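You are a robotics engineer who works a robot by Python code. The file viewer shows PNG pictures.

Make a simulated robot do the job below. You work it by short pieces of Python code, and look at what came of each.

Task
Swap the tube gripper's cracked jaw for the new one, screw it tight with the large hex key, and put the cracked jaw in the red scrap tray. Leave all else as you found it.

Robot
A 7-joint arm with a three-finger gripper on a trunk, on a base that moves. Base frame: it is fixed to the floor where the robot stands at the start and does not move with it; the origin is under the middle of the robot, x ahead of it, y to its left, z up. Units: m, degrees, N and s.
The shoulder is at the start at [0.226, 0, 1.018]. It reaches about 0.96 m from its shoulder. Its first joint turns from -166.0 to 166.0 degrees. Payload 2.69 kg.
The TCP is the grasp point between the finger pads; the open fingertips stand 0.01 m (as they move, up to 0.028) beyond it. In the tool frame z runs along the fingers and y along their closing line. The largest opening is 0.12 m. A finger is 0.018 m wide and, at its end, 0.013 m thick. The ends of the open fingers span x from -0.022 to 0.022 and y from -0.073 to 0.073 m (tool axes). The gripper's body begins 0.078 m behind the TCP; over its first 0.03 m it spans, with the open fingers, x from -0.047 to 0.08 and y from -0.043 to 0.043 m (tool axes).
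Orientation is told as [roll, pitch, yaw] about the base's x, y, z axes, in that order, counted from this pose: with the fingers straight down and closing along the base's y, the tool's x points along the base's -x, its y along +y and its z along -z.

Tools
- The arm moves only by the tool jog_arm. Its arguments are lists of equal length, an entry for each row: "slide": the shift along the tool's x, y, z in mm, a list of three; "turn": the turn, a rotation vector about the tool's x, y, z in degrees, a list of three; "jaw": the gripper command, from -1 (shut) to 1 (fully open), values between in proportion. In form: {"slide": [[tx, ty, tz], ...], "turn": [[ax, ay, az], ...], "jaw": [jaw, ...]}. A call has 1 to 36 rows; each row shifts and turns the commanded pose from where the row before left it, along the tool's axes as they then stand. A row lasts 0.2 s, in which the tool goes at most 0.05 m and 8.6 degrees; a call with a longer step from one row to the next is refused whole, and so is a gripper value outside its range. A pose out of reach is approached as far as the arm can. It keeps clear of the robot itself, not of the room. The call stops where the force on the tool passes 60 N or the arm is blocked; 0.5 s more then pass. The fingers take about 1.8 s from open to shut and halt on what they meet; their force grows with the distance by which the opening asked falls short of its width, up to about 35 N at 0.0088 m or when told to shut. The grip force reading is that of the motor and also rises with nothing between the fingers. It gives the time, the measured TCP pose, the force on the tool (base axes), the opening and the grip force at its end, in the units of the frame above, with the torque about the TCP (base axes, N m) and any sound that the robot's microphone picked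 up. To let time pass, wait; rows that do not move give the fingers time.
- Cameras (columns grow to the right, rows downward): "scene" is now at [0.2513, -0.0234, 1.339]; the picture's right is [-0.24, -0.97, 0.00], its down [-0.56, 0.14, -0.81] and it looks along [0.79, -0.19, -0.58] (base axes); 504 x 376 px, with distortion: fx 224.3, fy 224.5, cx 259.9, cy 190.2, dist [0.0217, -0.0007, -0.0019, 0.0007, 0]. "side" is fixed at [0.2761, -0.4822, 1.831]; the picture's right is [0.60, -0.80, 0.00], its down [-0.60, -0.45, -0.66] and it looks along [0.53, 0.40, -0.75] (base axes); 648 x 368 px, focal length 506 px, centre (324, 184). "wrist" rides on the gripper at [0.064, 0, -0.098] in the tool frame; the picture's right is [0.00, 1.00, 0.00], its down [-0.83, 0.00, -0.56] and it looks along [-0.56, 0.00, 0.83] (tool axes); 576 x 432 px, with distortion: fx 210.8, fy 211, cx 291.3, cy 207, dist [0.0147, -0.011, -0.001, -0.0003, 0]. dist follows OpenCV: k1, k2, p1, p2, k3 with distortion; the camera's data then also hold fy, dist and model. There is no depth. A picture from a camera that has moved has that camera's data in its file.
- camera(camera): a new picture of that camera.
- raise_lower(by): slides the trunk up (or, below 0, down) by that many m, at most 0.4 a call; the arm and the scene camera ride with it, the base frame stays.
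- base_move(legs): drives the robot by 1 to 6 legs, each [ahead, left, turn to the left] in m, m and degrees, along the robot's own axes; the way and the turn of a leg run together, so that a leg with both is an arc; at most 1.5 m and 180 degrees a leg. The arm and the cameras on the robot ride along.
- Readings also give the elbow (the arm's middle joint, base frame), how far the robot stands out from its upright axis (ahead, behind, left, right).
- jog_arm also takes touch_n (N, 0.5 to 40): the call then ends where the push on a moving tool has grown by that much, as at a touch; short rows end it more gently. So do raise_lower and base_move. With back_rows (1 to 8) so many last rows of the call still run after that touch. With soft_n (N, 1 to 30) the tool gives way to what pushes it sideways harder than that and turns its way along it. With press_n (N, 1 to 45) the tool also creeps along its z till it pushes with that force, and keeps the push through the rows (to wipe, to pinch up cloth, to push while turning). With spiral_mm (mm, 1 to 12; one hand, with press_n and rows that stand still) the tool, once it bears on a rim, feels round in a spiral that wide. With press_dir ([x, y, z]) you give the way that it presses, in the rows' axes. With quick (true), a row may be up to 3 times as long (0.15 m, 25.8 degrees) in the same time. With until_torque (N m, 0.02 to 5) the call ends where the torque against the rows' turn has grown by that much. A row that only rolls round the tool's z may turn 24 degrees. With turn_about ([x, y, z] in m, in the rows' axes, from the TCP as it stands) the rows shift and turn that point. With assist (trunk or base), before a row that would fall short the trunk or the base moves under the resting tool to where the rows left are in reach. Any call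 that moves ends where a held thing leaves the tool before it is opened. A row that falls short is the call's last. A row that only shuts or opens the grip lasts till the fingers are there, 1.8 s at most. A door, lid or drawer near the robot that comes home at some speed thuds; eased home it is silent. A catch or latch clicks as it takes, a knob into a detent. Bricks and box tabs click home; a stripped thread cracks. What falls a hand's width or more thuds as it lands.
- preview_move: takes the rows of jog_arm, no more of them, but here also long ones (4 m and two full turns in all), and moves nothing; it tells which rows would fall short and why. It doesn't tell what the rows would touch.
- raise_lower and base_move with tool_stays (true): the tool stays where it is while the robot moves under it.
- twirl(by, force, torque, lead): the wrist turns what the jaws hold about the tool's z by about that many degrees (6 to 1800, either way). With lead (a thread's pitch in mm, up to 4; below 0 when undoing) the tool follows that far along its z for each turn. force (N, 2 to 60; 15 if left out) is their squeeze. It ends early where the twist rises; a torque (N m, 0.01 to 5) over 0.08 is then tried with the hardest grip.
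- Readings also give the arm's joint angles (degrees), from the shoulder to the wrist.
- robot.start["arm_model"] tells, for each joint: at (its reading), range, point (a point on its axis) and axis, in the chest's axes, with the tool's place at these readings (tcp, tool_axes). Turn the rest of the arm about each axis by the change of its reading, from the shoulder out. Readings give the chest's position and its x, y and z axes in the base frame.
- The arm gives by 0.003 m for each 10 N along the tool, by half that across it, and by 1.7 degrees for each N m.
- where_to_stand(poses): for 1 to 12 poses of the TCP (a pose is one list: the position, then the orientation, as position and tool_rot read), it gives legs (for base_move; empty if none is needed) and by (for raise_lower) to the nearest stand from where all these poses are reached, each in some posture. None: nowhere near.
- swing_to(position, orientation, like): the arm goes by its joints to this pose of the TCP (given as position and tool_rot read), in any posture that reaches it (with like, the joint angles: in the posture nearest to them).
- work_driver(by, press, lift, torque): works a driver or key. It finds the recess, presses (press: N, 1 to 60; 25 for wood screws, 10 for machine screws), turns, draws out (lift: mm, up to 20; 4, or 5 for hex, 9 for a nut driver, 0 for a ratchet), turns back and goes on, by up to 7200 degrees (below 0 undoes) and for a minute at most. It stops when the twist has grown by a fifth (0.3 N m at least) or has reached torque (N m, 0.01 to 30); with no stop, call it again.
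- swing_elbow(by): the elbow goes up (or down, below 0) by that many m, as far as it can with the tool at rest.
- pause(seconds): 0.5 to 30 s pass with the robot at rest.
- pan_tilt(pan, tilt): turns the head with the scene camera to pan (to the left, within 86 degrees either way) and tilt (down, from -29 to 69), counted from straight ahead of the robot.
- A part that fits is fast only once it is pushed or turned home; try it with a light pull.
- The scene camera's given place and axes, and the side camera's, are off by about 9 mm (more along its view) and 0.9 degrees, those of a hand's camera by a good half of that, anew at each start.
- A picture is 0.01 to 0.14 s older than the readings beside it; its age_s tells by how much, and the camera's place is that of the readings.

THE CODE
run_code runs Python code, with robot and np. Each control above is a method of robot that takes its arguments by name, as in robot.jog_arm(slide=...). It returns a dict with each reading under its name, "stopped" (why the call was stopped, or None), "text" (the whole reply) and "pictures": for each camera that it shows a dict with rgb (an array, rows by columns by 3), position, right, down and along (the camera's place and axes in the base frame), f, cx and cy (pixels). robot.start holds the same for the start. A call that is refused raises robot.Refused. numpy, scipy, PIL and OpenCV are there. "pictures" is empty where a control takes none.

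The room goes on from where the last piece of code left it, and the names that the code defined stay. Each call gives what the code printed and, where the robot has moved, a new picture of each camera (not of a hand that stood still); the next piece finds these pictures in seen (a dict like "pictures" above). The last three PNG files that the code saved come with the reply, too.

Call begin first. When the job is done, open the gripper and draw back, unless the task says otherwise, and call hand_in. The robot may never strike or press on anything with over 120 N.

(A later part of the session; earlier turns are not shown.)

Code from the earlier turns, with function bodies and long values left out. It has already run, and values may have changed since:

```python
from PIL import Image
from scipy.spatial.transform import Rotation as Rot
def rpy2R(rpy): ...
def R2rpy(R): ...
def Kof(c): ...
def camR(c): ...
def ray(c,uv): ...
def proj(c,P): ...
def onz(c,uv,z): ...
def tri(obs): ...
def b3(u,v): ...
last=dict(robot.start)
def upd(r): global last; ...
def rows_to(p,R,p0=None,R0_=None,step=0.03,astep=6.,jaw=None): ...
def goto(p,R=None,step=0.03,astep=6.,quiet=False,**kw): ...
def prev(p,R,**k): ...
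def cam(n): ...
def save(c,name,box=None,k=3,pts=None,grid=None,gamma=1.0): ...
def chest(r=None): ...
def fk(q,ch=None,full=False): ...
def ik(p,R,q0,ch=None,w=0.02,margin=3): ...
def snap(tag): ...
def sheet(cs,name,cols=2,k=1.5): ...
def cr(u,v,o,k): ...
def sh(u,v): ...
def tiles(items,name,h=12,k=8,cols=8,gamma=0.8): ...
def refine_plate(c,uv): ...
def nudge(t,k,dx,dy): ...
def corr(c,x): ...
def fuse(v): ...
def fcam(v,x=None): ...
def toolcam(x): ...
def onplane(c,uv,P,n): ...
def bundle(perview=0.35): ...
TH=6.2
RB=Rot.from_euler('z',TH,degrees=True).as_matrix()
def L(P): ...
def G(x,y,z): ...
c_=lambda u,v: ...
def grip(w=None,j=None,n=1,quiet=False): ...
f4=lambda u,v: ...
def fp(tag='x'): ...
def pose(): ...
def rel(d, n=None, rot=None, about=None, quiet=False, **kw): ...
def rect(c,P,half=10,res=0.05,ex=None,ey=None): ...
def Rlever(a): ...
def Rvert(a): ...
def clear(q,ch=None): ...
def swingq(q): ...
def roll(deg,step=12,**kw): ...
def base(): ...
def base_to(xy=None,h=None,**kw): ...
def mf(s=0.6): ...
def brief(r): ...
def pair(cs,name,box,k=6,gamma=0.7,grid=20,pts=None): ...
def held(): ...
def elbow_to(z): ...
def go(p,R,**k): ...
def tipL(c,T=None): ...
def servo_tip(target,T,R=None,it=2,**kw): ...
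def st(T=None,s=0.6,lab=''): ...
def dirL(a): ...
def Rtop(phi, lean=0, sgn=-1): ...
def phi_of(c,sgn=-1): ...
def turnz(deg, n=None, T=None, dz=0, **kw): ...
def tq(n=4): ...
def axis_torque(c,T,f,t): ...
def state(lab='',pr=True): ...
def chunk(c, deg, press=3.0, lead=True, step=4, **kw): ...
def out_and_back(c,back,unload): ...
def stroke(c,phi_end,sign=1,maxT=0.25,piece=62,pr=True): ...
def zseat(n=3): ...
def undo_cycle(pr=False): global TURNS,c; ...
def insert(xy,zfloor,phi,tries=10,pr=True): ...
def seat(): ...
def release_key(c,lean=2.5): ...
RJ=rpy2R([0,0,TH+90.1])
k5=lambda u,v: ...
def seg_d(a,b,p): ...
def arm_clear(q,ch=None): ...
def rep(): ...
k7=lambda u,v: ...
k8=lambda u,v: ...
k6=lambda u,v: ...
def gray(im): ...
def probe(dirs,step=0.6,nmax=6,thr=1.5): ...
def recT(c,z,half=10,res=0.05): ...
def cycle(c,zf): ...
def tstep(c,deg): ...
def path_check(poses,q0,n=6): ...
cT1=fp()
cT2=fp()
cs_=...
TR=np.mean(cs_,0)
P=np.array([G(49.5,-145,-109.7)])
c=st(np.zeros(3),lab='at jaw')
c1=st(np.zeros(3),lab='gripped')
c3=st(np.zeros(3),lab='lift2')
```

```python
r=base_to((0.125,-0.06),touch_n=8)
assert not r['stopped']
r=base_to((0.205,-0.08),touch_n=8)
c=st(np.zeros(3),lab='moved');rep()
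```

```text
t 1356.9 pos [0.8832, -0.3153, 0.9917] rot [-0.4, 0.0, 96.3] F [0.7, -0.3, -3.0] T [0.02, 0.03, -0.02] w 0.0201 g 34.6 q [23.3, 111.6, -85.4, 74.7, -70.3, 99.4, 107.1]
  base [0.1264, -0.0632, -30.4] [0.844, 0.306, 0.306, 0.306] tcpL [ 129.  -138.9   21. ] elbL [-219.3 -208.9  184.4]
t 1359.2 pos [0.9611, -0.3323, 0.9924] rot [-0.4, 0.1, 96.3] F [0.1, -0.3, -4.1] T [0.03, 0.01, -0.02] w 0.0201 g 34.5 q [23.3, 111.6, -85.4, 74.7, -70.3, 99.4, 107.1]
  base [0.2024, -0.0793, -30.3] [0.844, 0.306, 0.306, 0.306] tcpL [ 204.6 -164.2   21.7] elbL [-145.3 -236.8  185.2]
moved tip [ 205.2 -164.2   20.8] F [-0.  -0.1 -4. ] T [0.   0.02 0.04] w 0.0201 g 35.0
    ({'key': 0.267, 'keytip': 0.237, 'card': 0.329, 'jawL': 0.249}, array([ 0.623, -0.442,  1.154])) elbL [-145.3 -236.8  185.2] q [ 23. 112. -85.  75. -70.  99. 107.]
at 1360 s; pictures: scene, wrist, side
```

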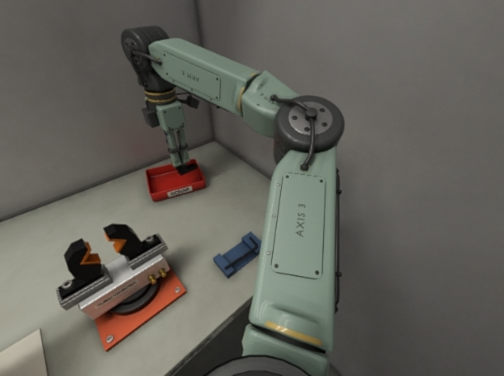

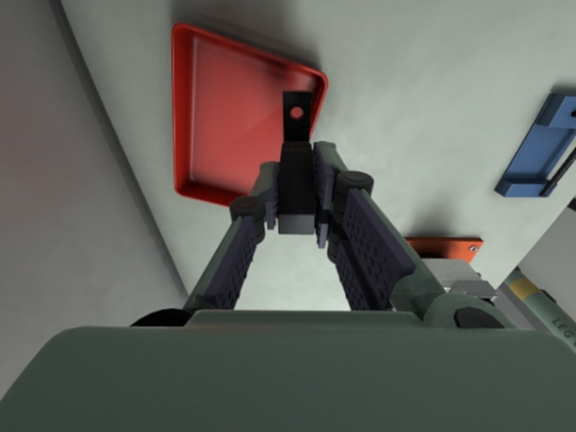

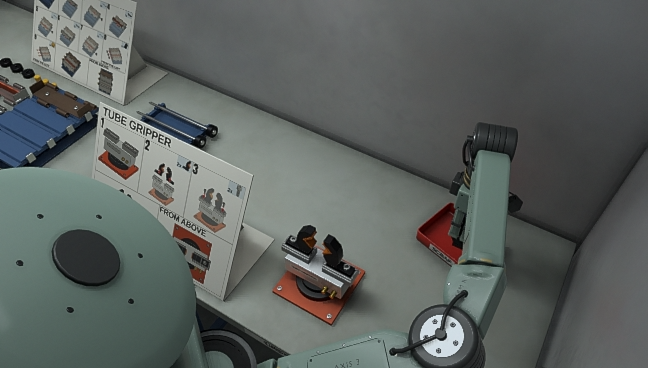

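```python
Rt=rpy2R([0,0,TH+73.3])
go(G(262,-146,15),Rt);rep()
mf(0.6);cT3=fp()
save(cT3,'a',box=(150,0,450,240),k=4,gamma=0.8,grid=20,pts=proj(cT3,np.array(cs_)))
```

```text
t 1361.4 pos [1.0164, -0.3071, 0.9852] rot [0.1, -0.2, 79.6] F [0.0, 0.9, -3.3] T [0.03, -0.02, 0.01] w 0.0201 g 34.3 q [11.4, 111.0, -90.7, 59.3, -71.3, 100.0, 119.4]
    ({'key': 0.236, 'keytip': 0.21, 'card': 0.306, 'jawL': 0.213}, array([ 0.672, -0.392,  1.147])) elbL [ -89.3 -192.9  177.3] q [ 11. 111. -91.  59. -71. 100. 119.]
at 1362 s; pictures: scene, wrist, side, a.png
```

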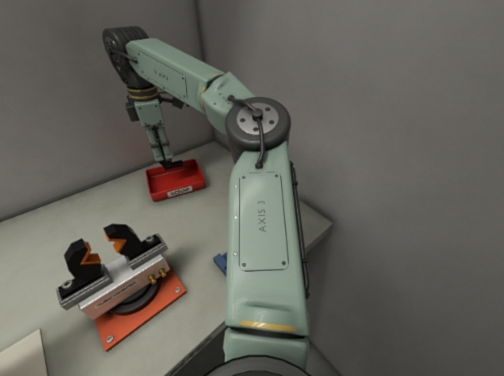

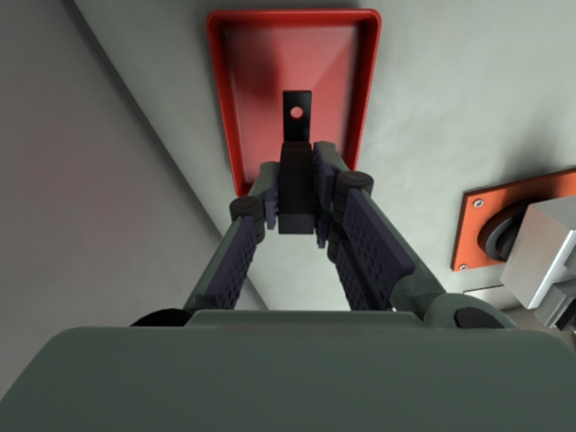

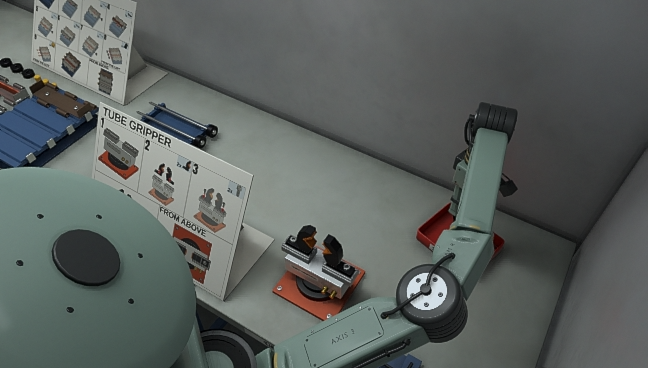

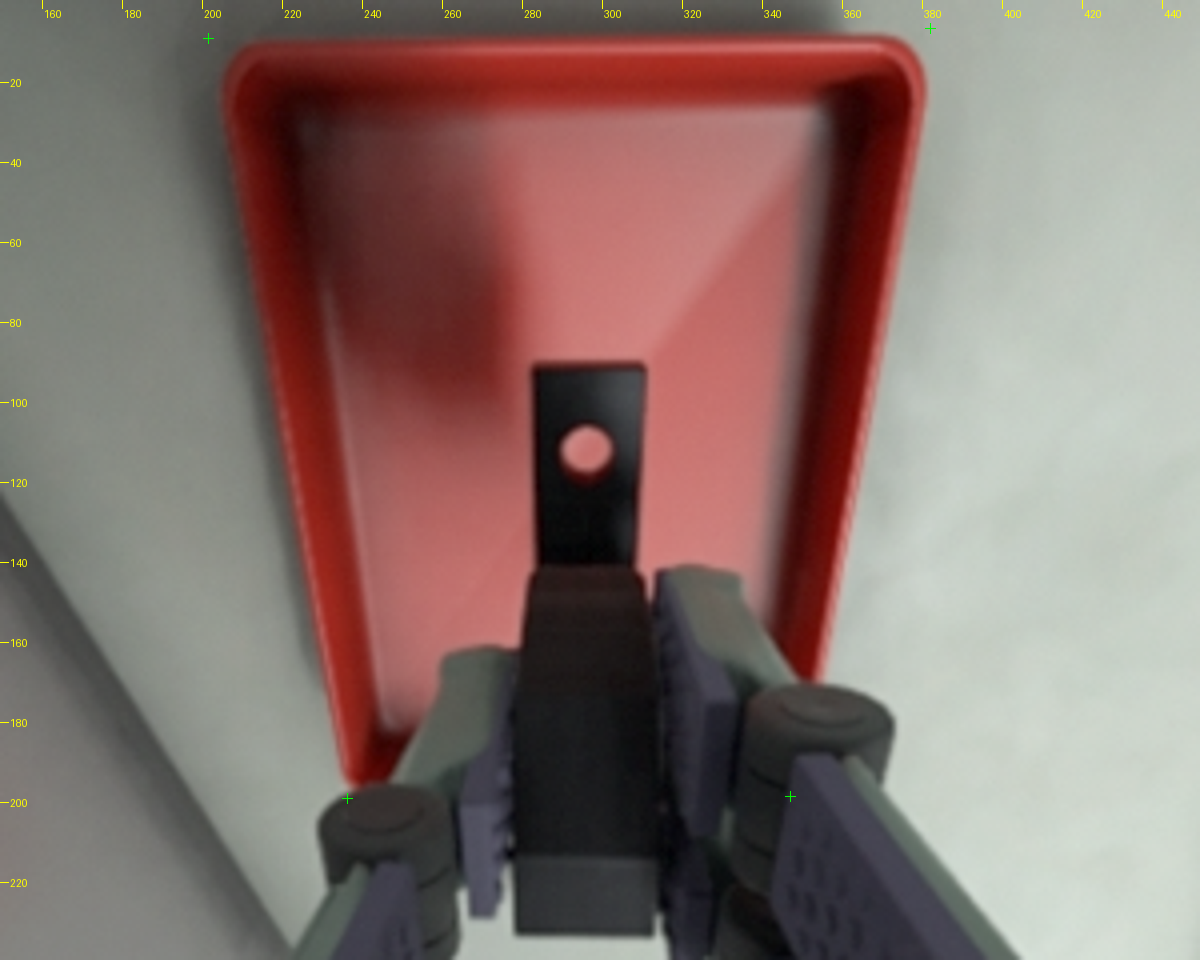

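```python
U=dirL(-16.7);th=38
Rl=Rot.from_rotvec(np.cross([0,0,1],-U)*th,degrees=True).as_matrix()@Rt
print('tool y',(RB.T@Rl[:,1]).round(2),'tool z',(RB.T@Rl[:,2]).round(2))
PV=np.array([0.012,0.010,0.0685])
piv=TR+U*0.035;piv[2]=0.854
pl=piv-Rl@PV
path_check([(pl+[0,0,0.06],Rl),(pl,Rl),(pl-U*0.035+[0,0,0.015],Rl)],last['joint angles'])
go(pl+[0,0,0.06],Rl,astep=3);rep()
go(pl+[0,0,0.012],Rl,step=0.006,touch_n=3);rep()
c=st(PV,lab='above floor');print((c['tp']+c['tR']@PV))
```

```text
tool y [-0.75  0.23 -0.62] tool z [ 0.59 -0.18 -0.79]
[ 34 111 -86 102 -99  65 146] err 0.0 0.0 elb [-196.  -269.6  180.7] wr [ 126.8 -106.4  189. ] {'key': 0.217, 'keytip': 0.233, 'card': 0.281, 'jawL': 0.192}
[  34  107  -91  105 -106   62  150] err 0.0 0.0 elb [-191.  -277.4  154.7] wr [ 126.8 -106.4  129. ] {'key': 0.202, 'keytip': 0.218, 'card': 0.278, 'jawL': 0.169}
[  38  109  -88  112 -105   64  153] err 0.0 0.0 elb [-215.6 -283.1  168.5] wr [ 93.2 -96.3 144. ] {'key': 0.181, 'keytip': 0.194, 'card': 0.257, 'jawL': 0.149}
t 1364.9 pos [1.0197, -0.3088, 0.9738] rot [-38.1, 0.0, 79.6] F [-0.1, -0.3, -3.6] T [0.01, 0.05, 0.01] w 0.0201 g 34.9 q [33.7, 108.8, -84.4, 102.1, -101.1, 67.5, 145.5]
    ({'key': 0.217, 'keytip': 0.232, 'card': 0.28, 'jawL': 0.191}, array([ 0.578, -0.484,  1.14 ])) elbL [-194.9 -272.8  168.5] q [  34.  109.  -84.  102. -101.   68.  146.]
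t 1367.2 pos [1.0203, -0.3094, 0.9261] rot [-38.0, -0.1, 79.4] F [0.5, -0.1, -3.7] T [0.06, 0.1, 0.02] w 0.0201 g 35.0 q [33.8, 105.5, -88.5, 104.6, -106.4, 64.9, 148.6]
    ({'key': 0.204, 'keytip': 0.22, 'card': 0.278, 'jawL': 0.172}, array([ 0.581, -0.49 ,  1.118])) elbL [-190.1 -277.7  150.3] q [  34.  106.  -88.  105. -106.   65.  149.]
above floor tip [ 295.1 -169.9 -104.7] F [-0.  -0.1 -4. ] T [ 0.04  0.05 -0.01] w 0.0201 g 34.4
[ 1.0516 -0.3282  0.8659]
at 1368 s; pictures: scene, wrist, side
```

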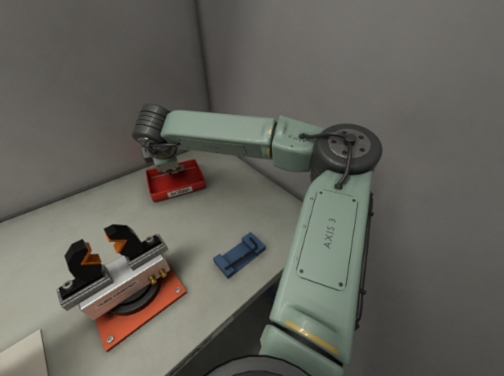

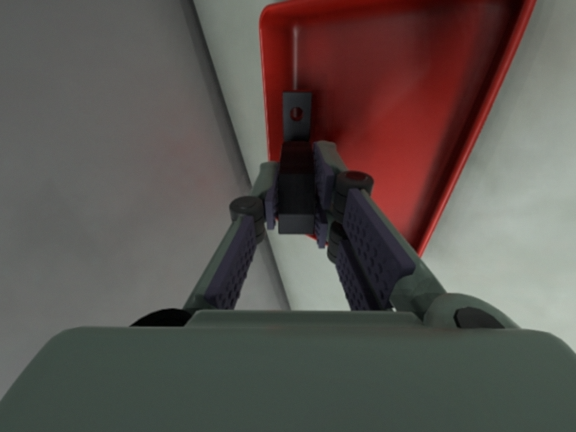

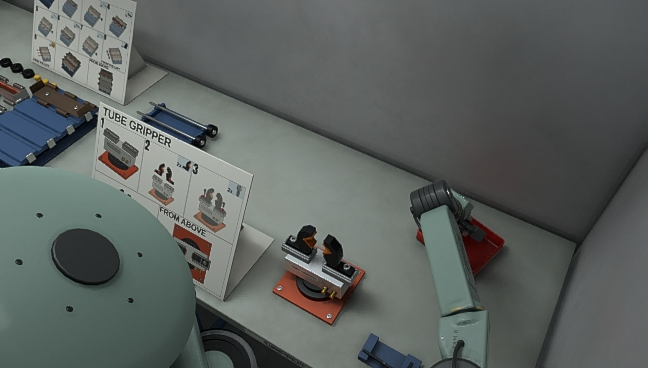

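```python
r=rel([0,0,-16],n=24,quiet=True,touch_n=2.5)
c=st(PV,lab='touch');print((c['tp']+c['tR']@PV))
save(c,'a',box=(220,0,540,280),k=3,gamma=0.55,grid=20)
```

```text
t 1372.5 pos [1.0177, -0.3103, 0.9151] rot [-38.1, 0.0, 79.5] F [0.5, -0.2, -2.8] T [0.01, 0.05, 0.03] w 0.0201 g 34.4 q [33.8, 104.7, -89.4, 105.1, -107.8, 64.4, 149.4]
   | stopped in row 21: the force on the tool changed by as much as was asked; the commanded pose now lies on the row's line, as far along as the tool got
touch tip [ 294.  -169.7 -115.5] F [-0.5 -0.1 -2.4] T [ 0.06  0.06 -0.03] w 0.0201 g 34.4
[ 1.0506 -0.3281  0.8551]
at 1373 s; pictures: scene, wrist, side, a.png
```

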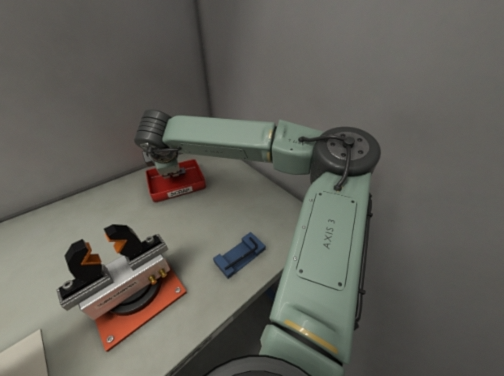

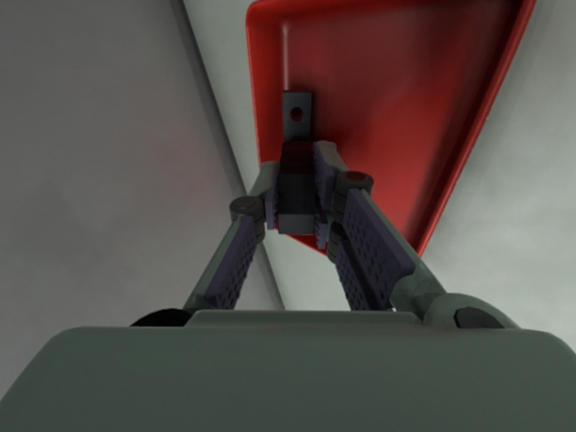

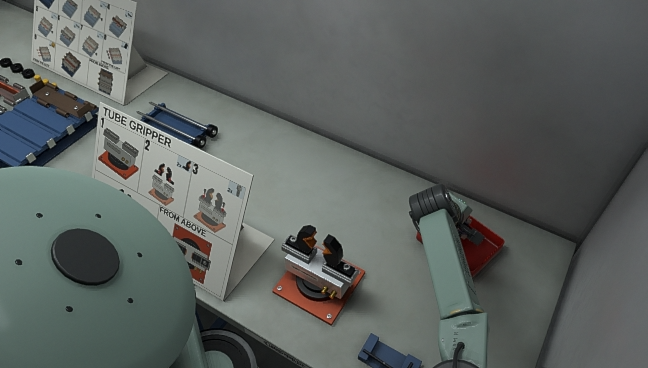

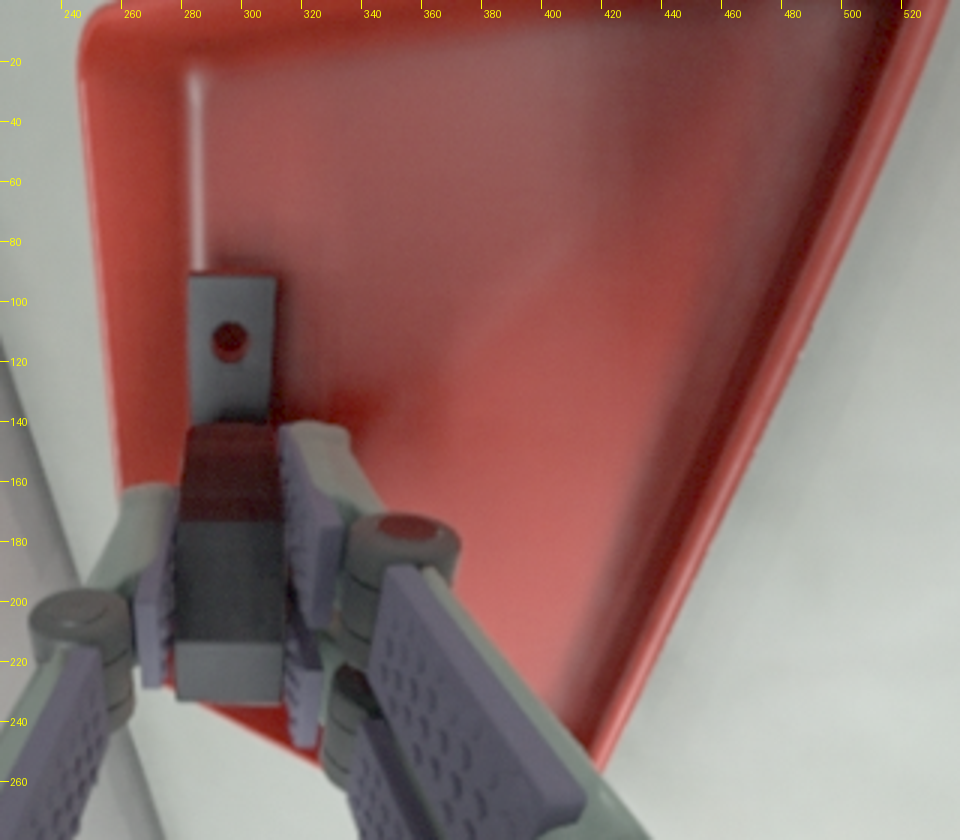

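```python
rel([0,0,-0.5],n=1,quiet=True)
for w in (0.022,0.027,0.032,0.038,0.044,0.050):
    grip(w,n=2,quiet=True)
c1=st(PV,lab='open')
r=rel(-U*18+[0,0,2],n=12,quiet=True,touch_n=4);c2=st(PV,lab='slide1')
pair([c1,c2],'a',(220,0,520,280),k=3,gamma=0.55)
```

```text
open tip [ 293.7 -169.6 -117. ] F [-0.8  0.4 -0.1] T [0.01 0.01 0.01] w 0.0495 g 0.5
slide1 tip [ 275.9 -165.3 -114.4] F [-0.6  0.5 -1.2] T [-0.   -0.01  0.03] w 0.0495 g 0.0
at 1383 s; pictures: scene, wrist, side, a.png
```

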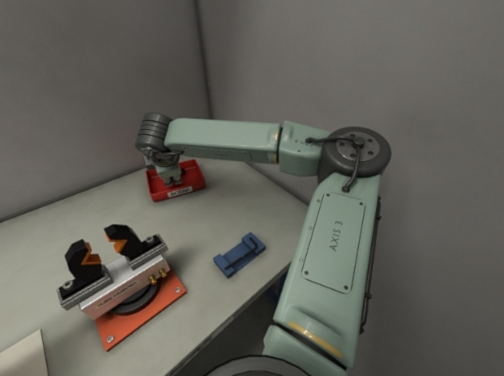

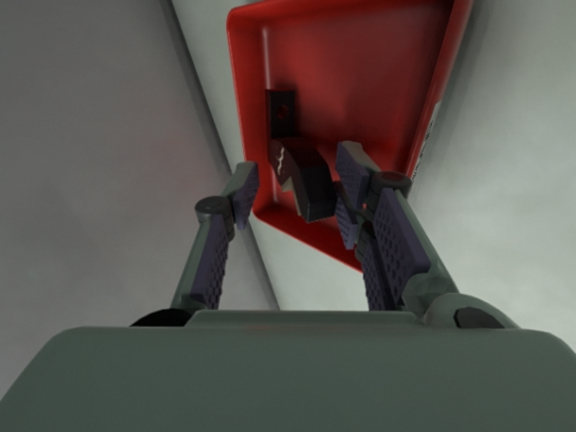

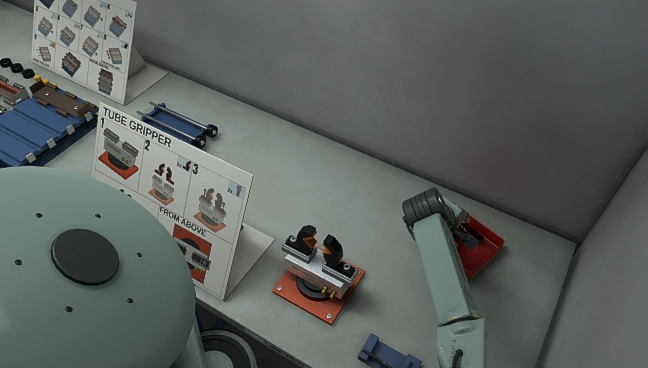

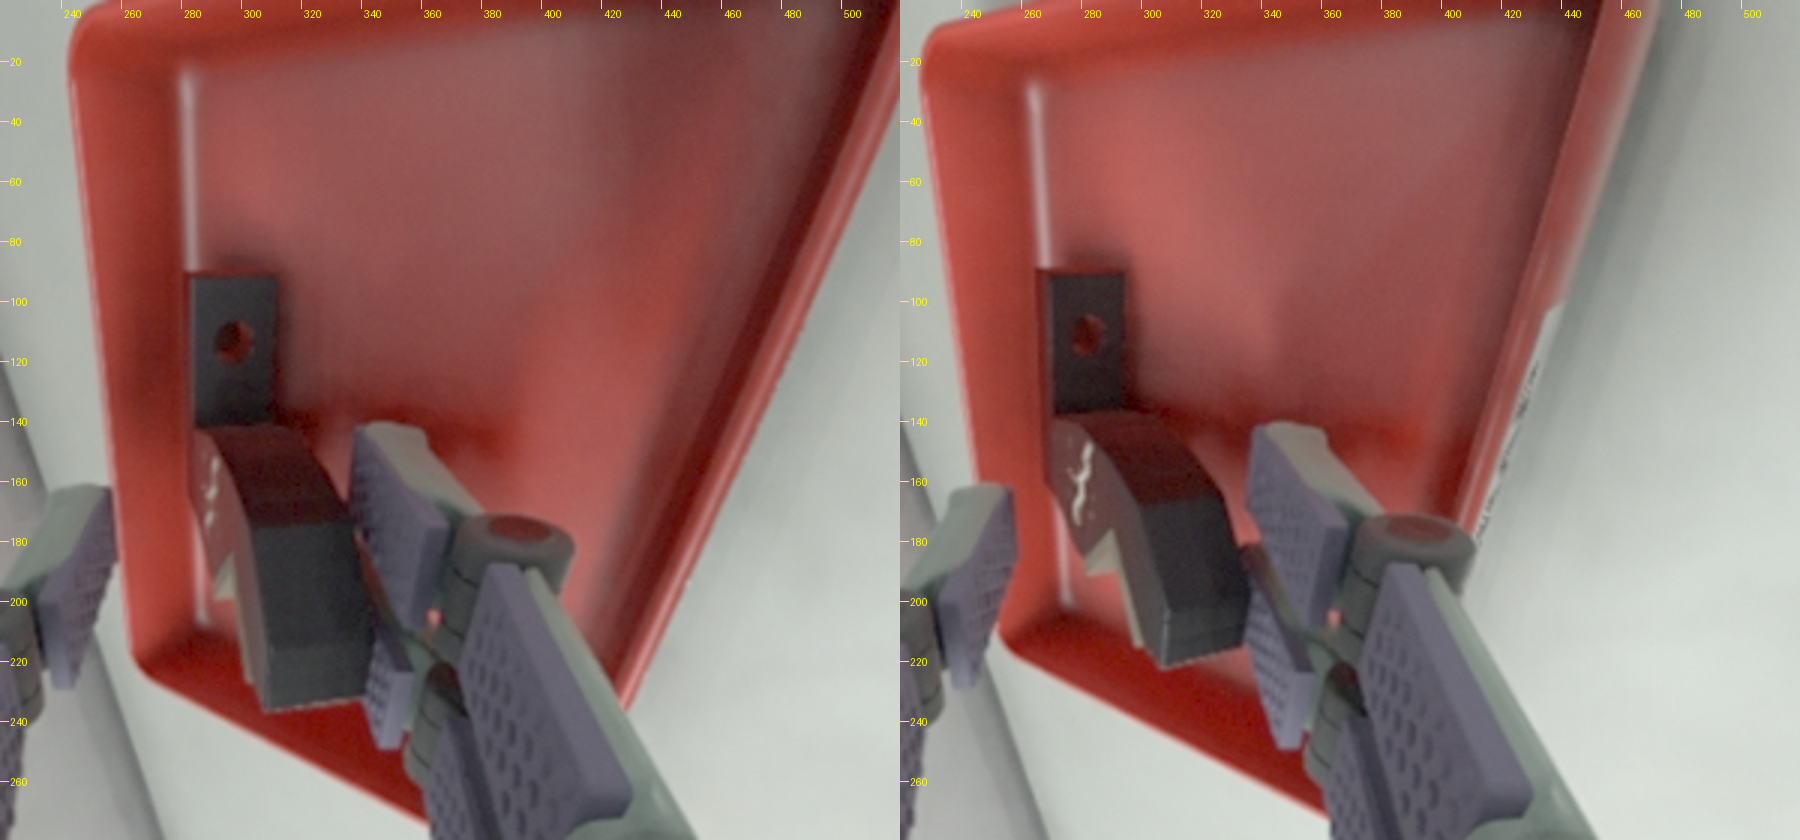

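```python
r=rel(-U*19+[0,0,12],n=16,quiet=True,touch_n=4);brief(r);c1=st(PV,lab='slide2')
if not r['stopped']:
    r=rel(-Rl[:,2]*20,n=10,quiet=True,touch_n=4);brief(r)
c2=st(PV,lab='slide3')
pair([c1,c2],'a',(180,0,480,280),k=3,gamma=0.55)
```

```text
t 1386.1 pos [0.9821, -0.3038, 0.928] rot [-38.1, -0.1, 79.2] F [0.1, -0.4, 0.6] T [-0.01, -0.03, -0.01] w 0.0495 g 0.0 q [38.0, 106.2, -86.6, 112.3, -106.9, 66.6, 152.7]
slide2 tip [ 258.2 -158.6 -102.8] F [-0.1 -0.2  0.1] T [-0.01  0.01 -0.01] w 0.0495 g 0.0
t 1389.0 pos [0.9713, -0.3001, 0.9428] rot [-38.0, -0.1, 79.3] F [-0.4, 0.2, 0.0] T [0.01, -0.02, 0.02] w 0.0495 g 0.0 q [39.4, 107.4, -84.4, 114.0, -105.0, 67.8, 152.8]
slide3 tip [ 247.3 -154.7  -87.9] F [-0.   0.2  0.3] T [0.   0.   0.01] w 0.0495 g 0.0
at 1390 s; pictures: scene, wrist, side, a.png
```

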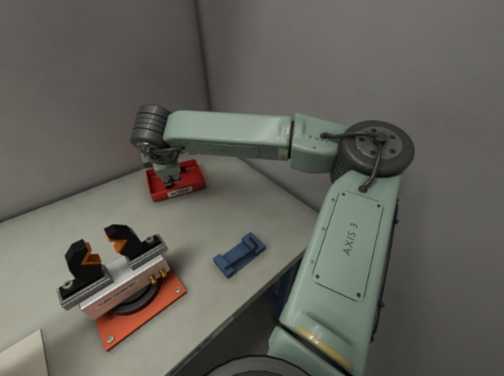

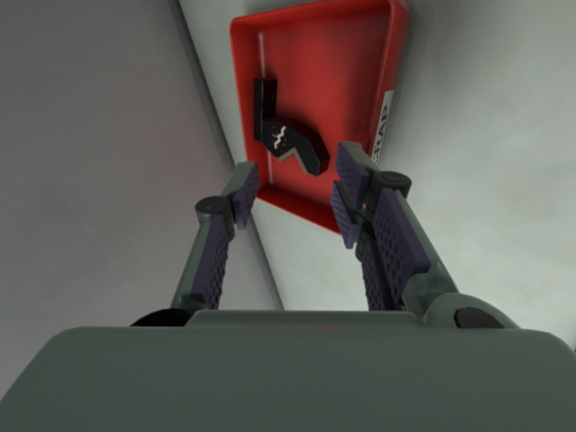

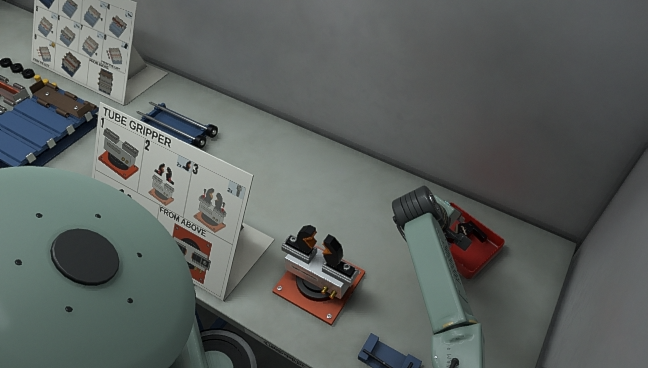

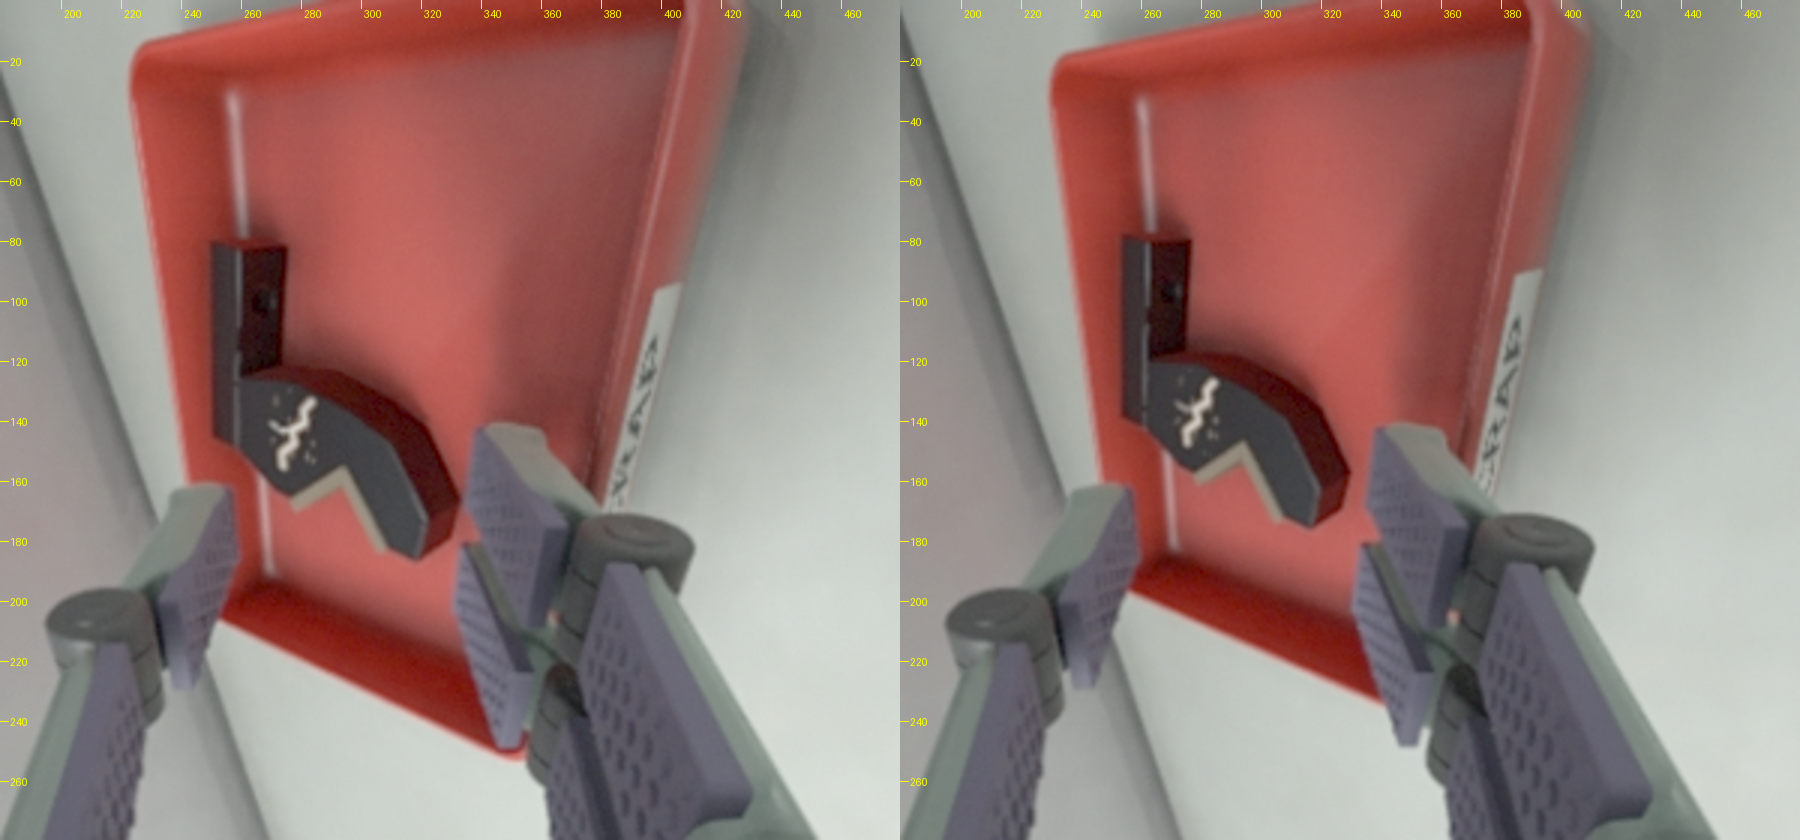

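```python
rel([0,0,70],n=7,quiet=True,touch_n=4)
go(G(235,-130,90),Rt);rep()
grip(0.08,n=4,quiet=True);mf(0.6);cT4=fp()
save(cT4,'a',box=(170,0,400,220),k=4,gamma=0.7,grid=20,pts=proj(cT4,np.array(cs_)))
go(G(215,-130,180),RJ);rep()
r=base_to((0.04,-0.04),touch_n=8);rep()
```

```text
t 1395.4 pos [0.989, -0.2947, 1.0618] rot [-0.1, 0.2, 79.6] F [0.5, 0.6, -0.2] T [0.04, 0.01, -0.02] w 0.0495 g 0.1 q [11.8, 113.0, -80.0, 59.4, -74.5, 109.7, 122.3]
    ({'key': 0.238, 'keytip': 0.212, 'card': 0.306, 'jawL': 0.217}, array([ 0.664, -0.388,  1.165])) elbL [ -92.1 -188.9  195.1] q [ 12. 113. -80.  59. -74. 110. 122.]
t 1399.5 pos [0.9678, -0.2975, 1.1512] rot [0.1, -0.2, 96.1] F [-0.4, -0.2, 0.3] T [0.03, 0.0, -0.01] w 0.0795 g 0.2 q [8.7, 123.0, -84.1, 48.3, -67.0, 115.4, 100.1]
    ({'key': 0.234, 'keytip': 0.208, 'card': 0.295, 'jawL': 0.218}, array([ 0.651, -0.355,  1.218])) elbL [-104.4 -153.9  249.5] q [  9. 123. -84.  48. -67. 115. 100.]
t 1403.4 pos [0.8055, -0.2577, 1.1503] rot [0.1, -0.2, 96.1] F [-0.4, -0.2, -0.1] T [0.02, -0.02, 0.02] w 0.0795 g 0.2 q [8.7, 123.0, -84.1, 48.3, -67.1, 115.4, 100.1]
  base [0.0403, -0.0418, -30.5] [0.832, 0.306, 0.306, 0.306] tcpL [ 58.  -73.2 179.6] elbL [-261.3  -96.3  246.8]
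    ({'key': 0.282, 'keytip': 0.271, 'card': 0.313, 'jawL': 0.278}, array([ 0.49 , -0.315,  1.219])) elbL [-261.3  -96.3  246.8] q [  9. 123. -84.  48. -67. 115. 100.]
at 1403 s; pictures: scene, wrist, side, a.png
```

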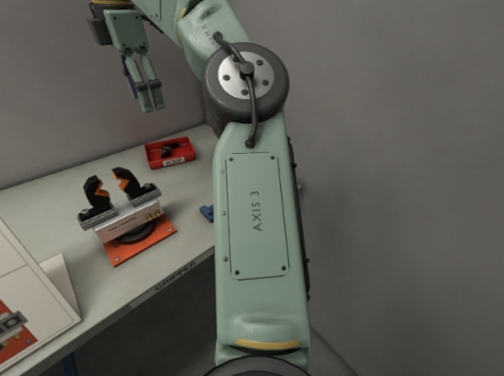

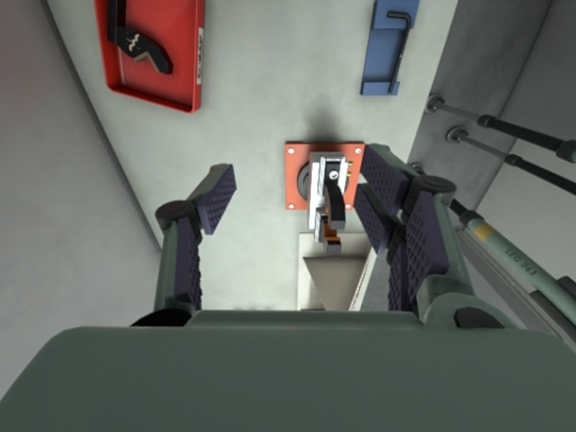

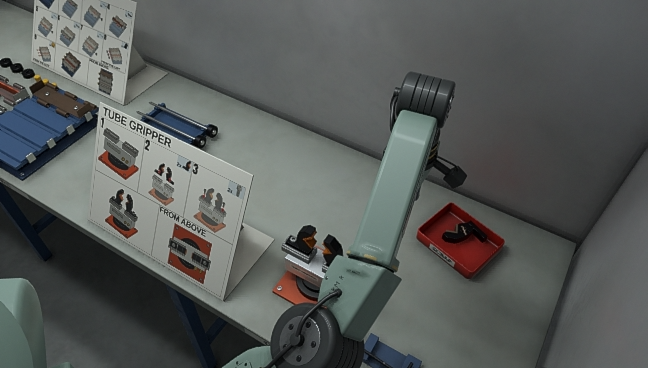

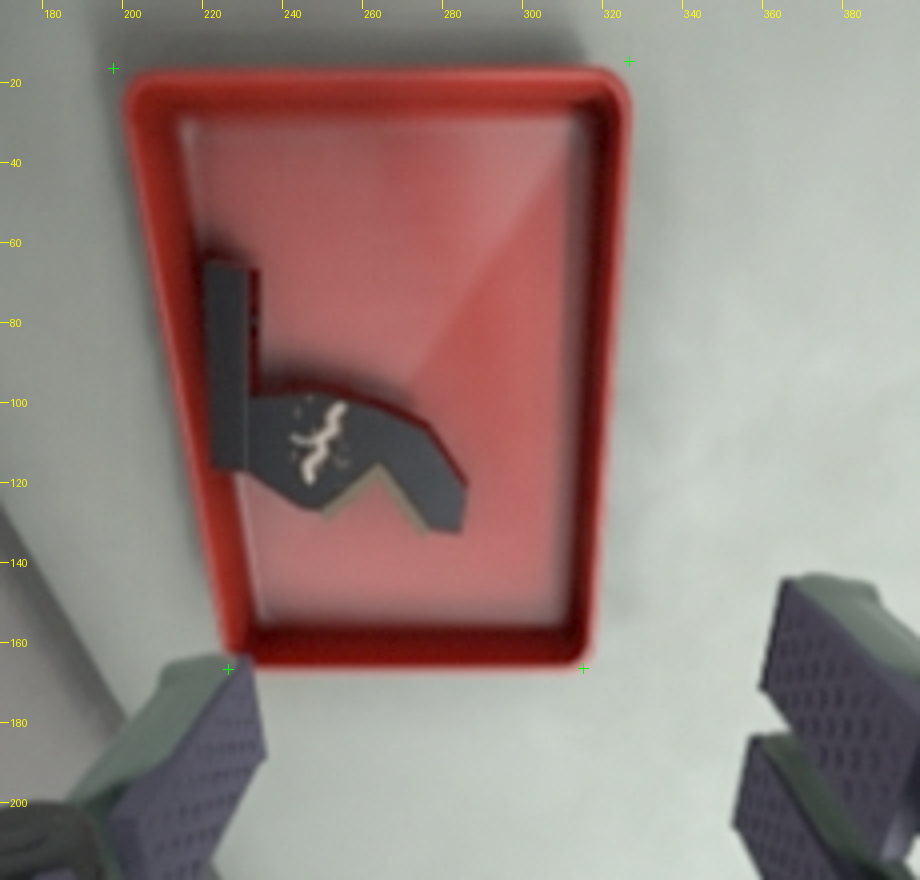

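```python
grip(0.12,n=5,quiet=True)
Rb=rpy2R([0,0,TH+180])
go(G(90,50,170),Rb);rep()
go(G(95,64,70),Rb,touch_n=5);rep()
mf(0.8);cF=fp()
pts=proj(cF,np.array([G(0.4,0,-1.0),G(0.3,128.4,-1.0)]));print(pts)
save(cF,'a',box=(170,130,420,310),k=5,gamma=0.7,grid=20,pts=pts)
```

```text
t 1410.3 pos [0.8239, -0.1324, 1.1413] rot [0.2, 0.1, -173.6] F [-0.7, 0.4, -0.4] T [0.0, 0.0, -0.02] w 0.1197 g 0.1 q [-4.9, 121.3, -83.0, 47.2, -70.1, 115.4, 21.8]
    ({'key': 0.215, 'keytip': 0.205, 'card': 0.226, 'jawL': 0.221}, array([ 0.526, -0.253,  1.211])) elbL [-219.9  -40.4  240.5] q [ -5. 121. -83.  47. -70. 115.  22.]
t 1414.7 pos [0.8266, -0.1165, 1.041] rot [-0.2, -0.3, -173.8] F [0.8, -0.2, 0.1] T [-0.01, 0.02, 0.02] w 0.1197 g 0.0 q [1.4, 113.9, -83.6, 64.7, -70.3, 105.5, 30.7]
    ({'key': 0.159, 'keytip': 0.158, 'card': 0.17, 'jawL': 0.162}, array([ 0.533, -0.296,  1.169])) elbL [-219.2  -82.7  197.7] q [  1. 114. -84.  65. -70. 106.  31.]
[[353.4301 236.1761]
 [235.889  235.2646]]
at 1416 s; pictures: scene, wrist, side, a.png
```

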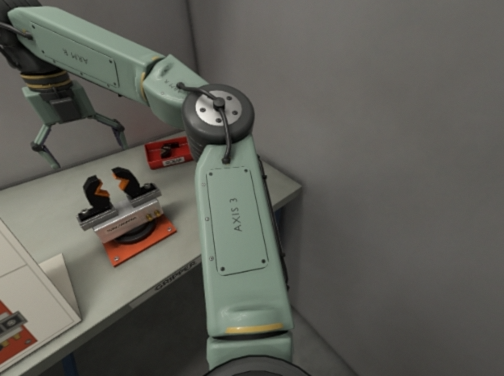

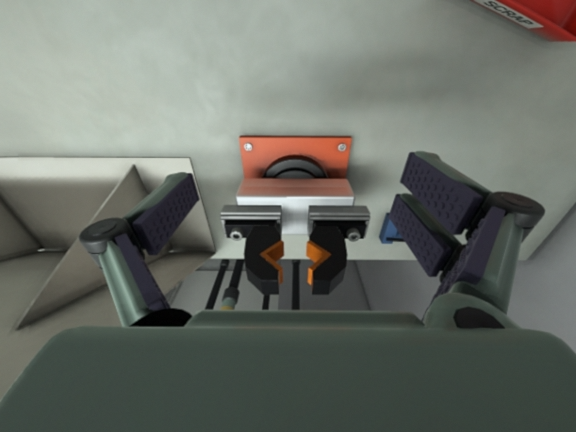

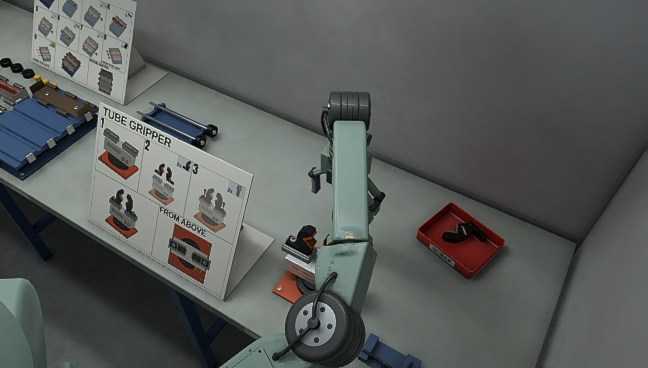

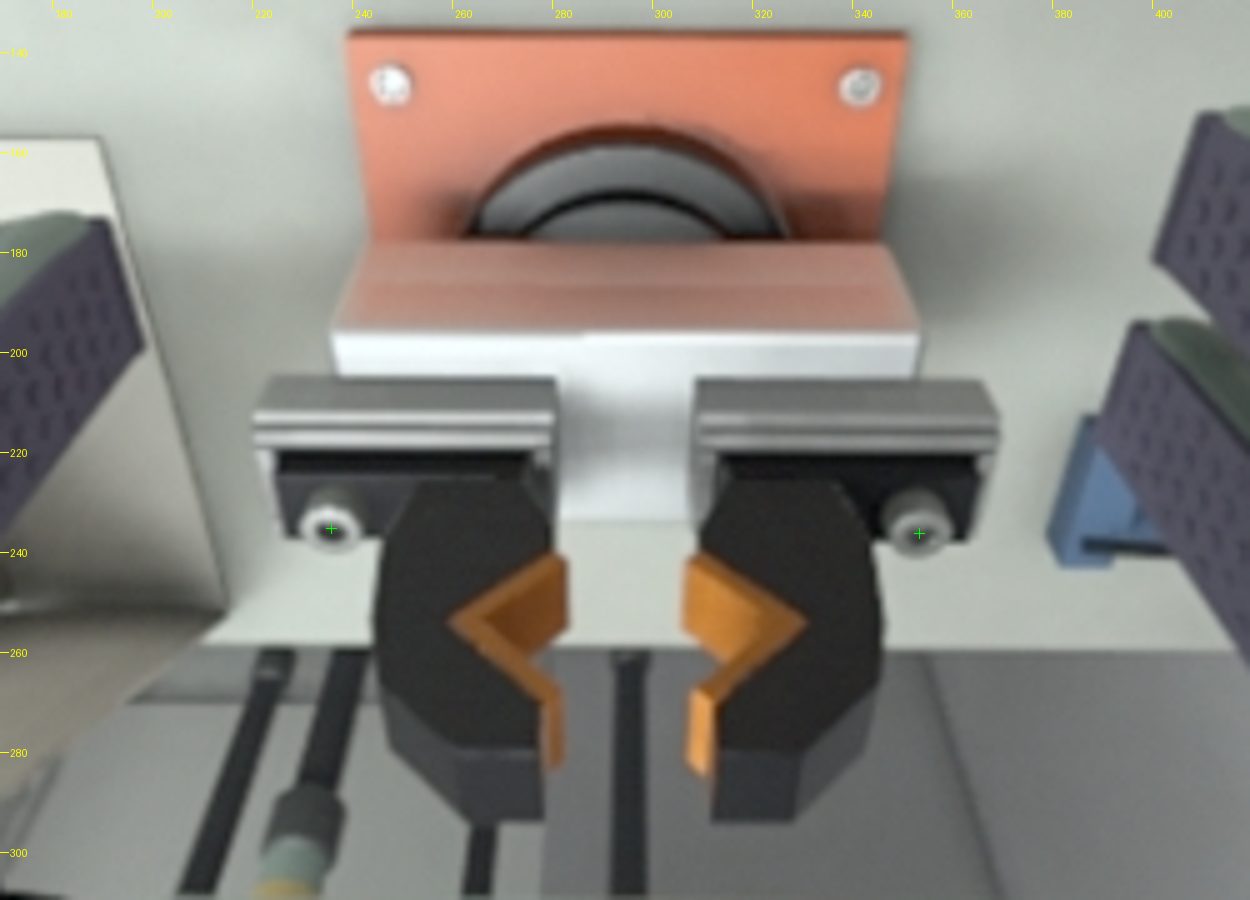

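```python
go(G(70,50,180),Rb);rep()
go(G(-60,20,230),Rb);rep()
r=base_to((0.0,0.0),touch_n=8);mf(2.0);rep()
s0=robot.start['pictures']['side']['rgb'];s1=robot.camera(camera='side')['pictures']['side']['rgb']
Image.fromarray(np.vstack([s0,s1])).resize((1296,1472),Image.LANCZOS).save('a.png')
print(last['text'])
```

```text
t 1418.0 pos [0.804, -0.1335, 1.1517] rot [-0.1, -0.2, -173.8] F [-0.4, -0.2, -0.1] T [0.01, -0.01, -0.02] w 0.1197 g 0.0 q [-1.1, 122.4, -80.7, 52.5, -67.4, 115.9, 24.8]
    ({'key': 0.231, 'keytip': 0.221, 'card': 0.24, 'jawL': 0.236}, array([ 0.515, -0.27 ,  1.218])) elbL [-234.5  -55.3  250.8] q [ -1. 122. -81.  52. -67. 116.  25.]
Traceback (most recent call last):
  File "code140", line 2, in <module>
    go(G(-60,20,230),Rb);rep()
    ~~^^^^^^^^^^^^^^^^^^
  File "code53", line 13, in go
    if 'every row' not in t: raise RuntimeError(t)
                             ^^^^^^^^^^^^^^^^^^^^^
RuntimeError: would fall short: row 1, 2, 3 (row 1: joint 2, 6 at its end (1 is at the shoulder); short by 0.012 m and 0.0 degrees; no clear posture reaches the last pose from here; it does with the tool turned by [15.0, 2.0, 0.0] degrees about the base axes; with assist the robot looks for a place from which the rows are in reach)
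at 1418 s; pictures: scene, wrist, side
```

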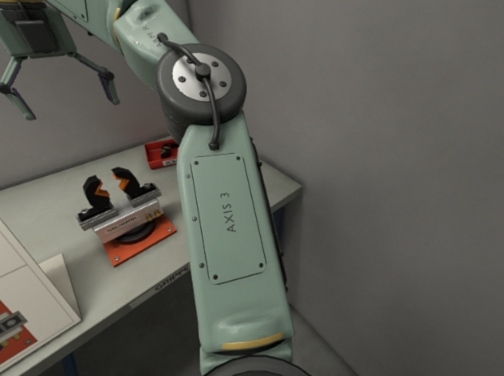

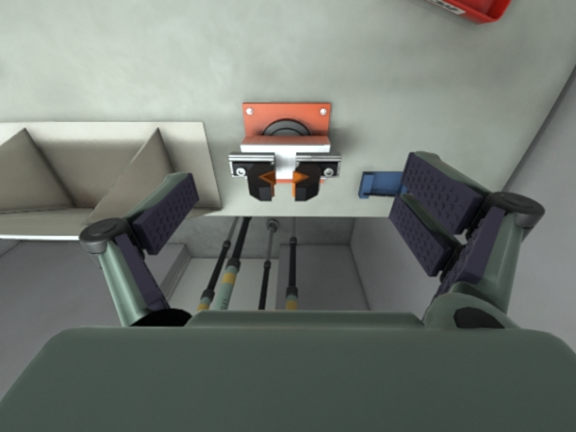

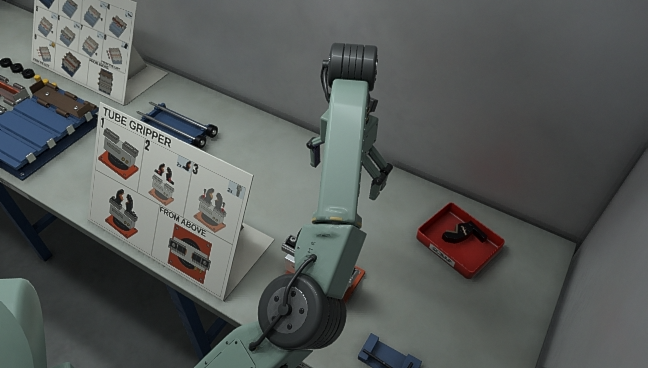

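```python
r=base_to((-0.08,-0.055),touch_n=8);mf(2.0);rep()
s0=robot.start['pictures']['side']['rgb'];s1=robot.camera(camera='side')['pictures']['side']['rgb']
Image.fromarray(np.vstack([s0,s1])).resize((1296,1472),Image.LANCZOS).save('a.png')
print(last['text'])
```

```text
t 1423.3 pos [0.7073, -0.1449, 1.1504] rot [0.0, -0.2, -173.8] F [0.0, -0.9, -0.3] T [-0.01, 0.03, -0.01] w 0.1197 g 0.0 q [-1.1, 122.4, -80.8, 52.5, -67.4, 115.9, 24.9]
   | stopped in leg 1: the robot was blocked (the scanner: something stands in the base's way); the commanded pose is now the measured one
  base [-0.0565, -0.0492, -30.0] [0.783, 0.306, 0.374, 0.306] tcpL [-27.5  49.5 179.7] elbL [-329.7  -55.4  249.9]
    ({'key': 0.264, 'keytip': 0.252, 'card': 0.249, 'jawL': 0.275}, array([ 0.419, -0.283,  1.218])) elbL [-329.7  -55.4  249.9] q [ -1. 122. -81.  52. -67. 116.  25.]
time_s: 1425.3
position: [0.7073, -0.1449, 1.1504]
tool_rot: [0.0, -0.2, -173.8]
wrist_force: [-0.1, 0.9, 0.3]
mean force: [0.05, 0.02, -0.03]
torque: [0.04, 0.0, 0.02]
gripper_width: 0.1197
grasp_force: 0.1
joint angles: [-1.1, 122.4, -80.8, 52.5, -67.4, 115.9, 24.9]
elbow: [0.4182, -0.2818, 1.2206]
trunk travel left (down, up): [-0.597, 0.016]
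robot x, y, heading: [-0.0565, -0.0492, -30.0]
stands out: [0.783, 0.306, 0.374, 0.306]
chest position: [0.053, -0.1148, 1.0202]
chest axes: [[0.8623, -0.5064, 0.0], [0.5064, 0.8623, 0.0], [0.0, 0.0, 1.0]]
head pan, tilt: [-5.0, 41.9]
stops so far: 2
at 1425 s; pictures: scene, wrist, side, a.png
```

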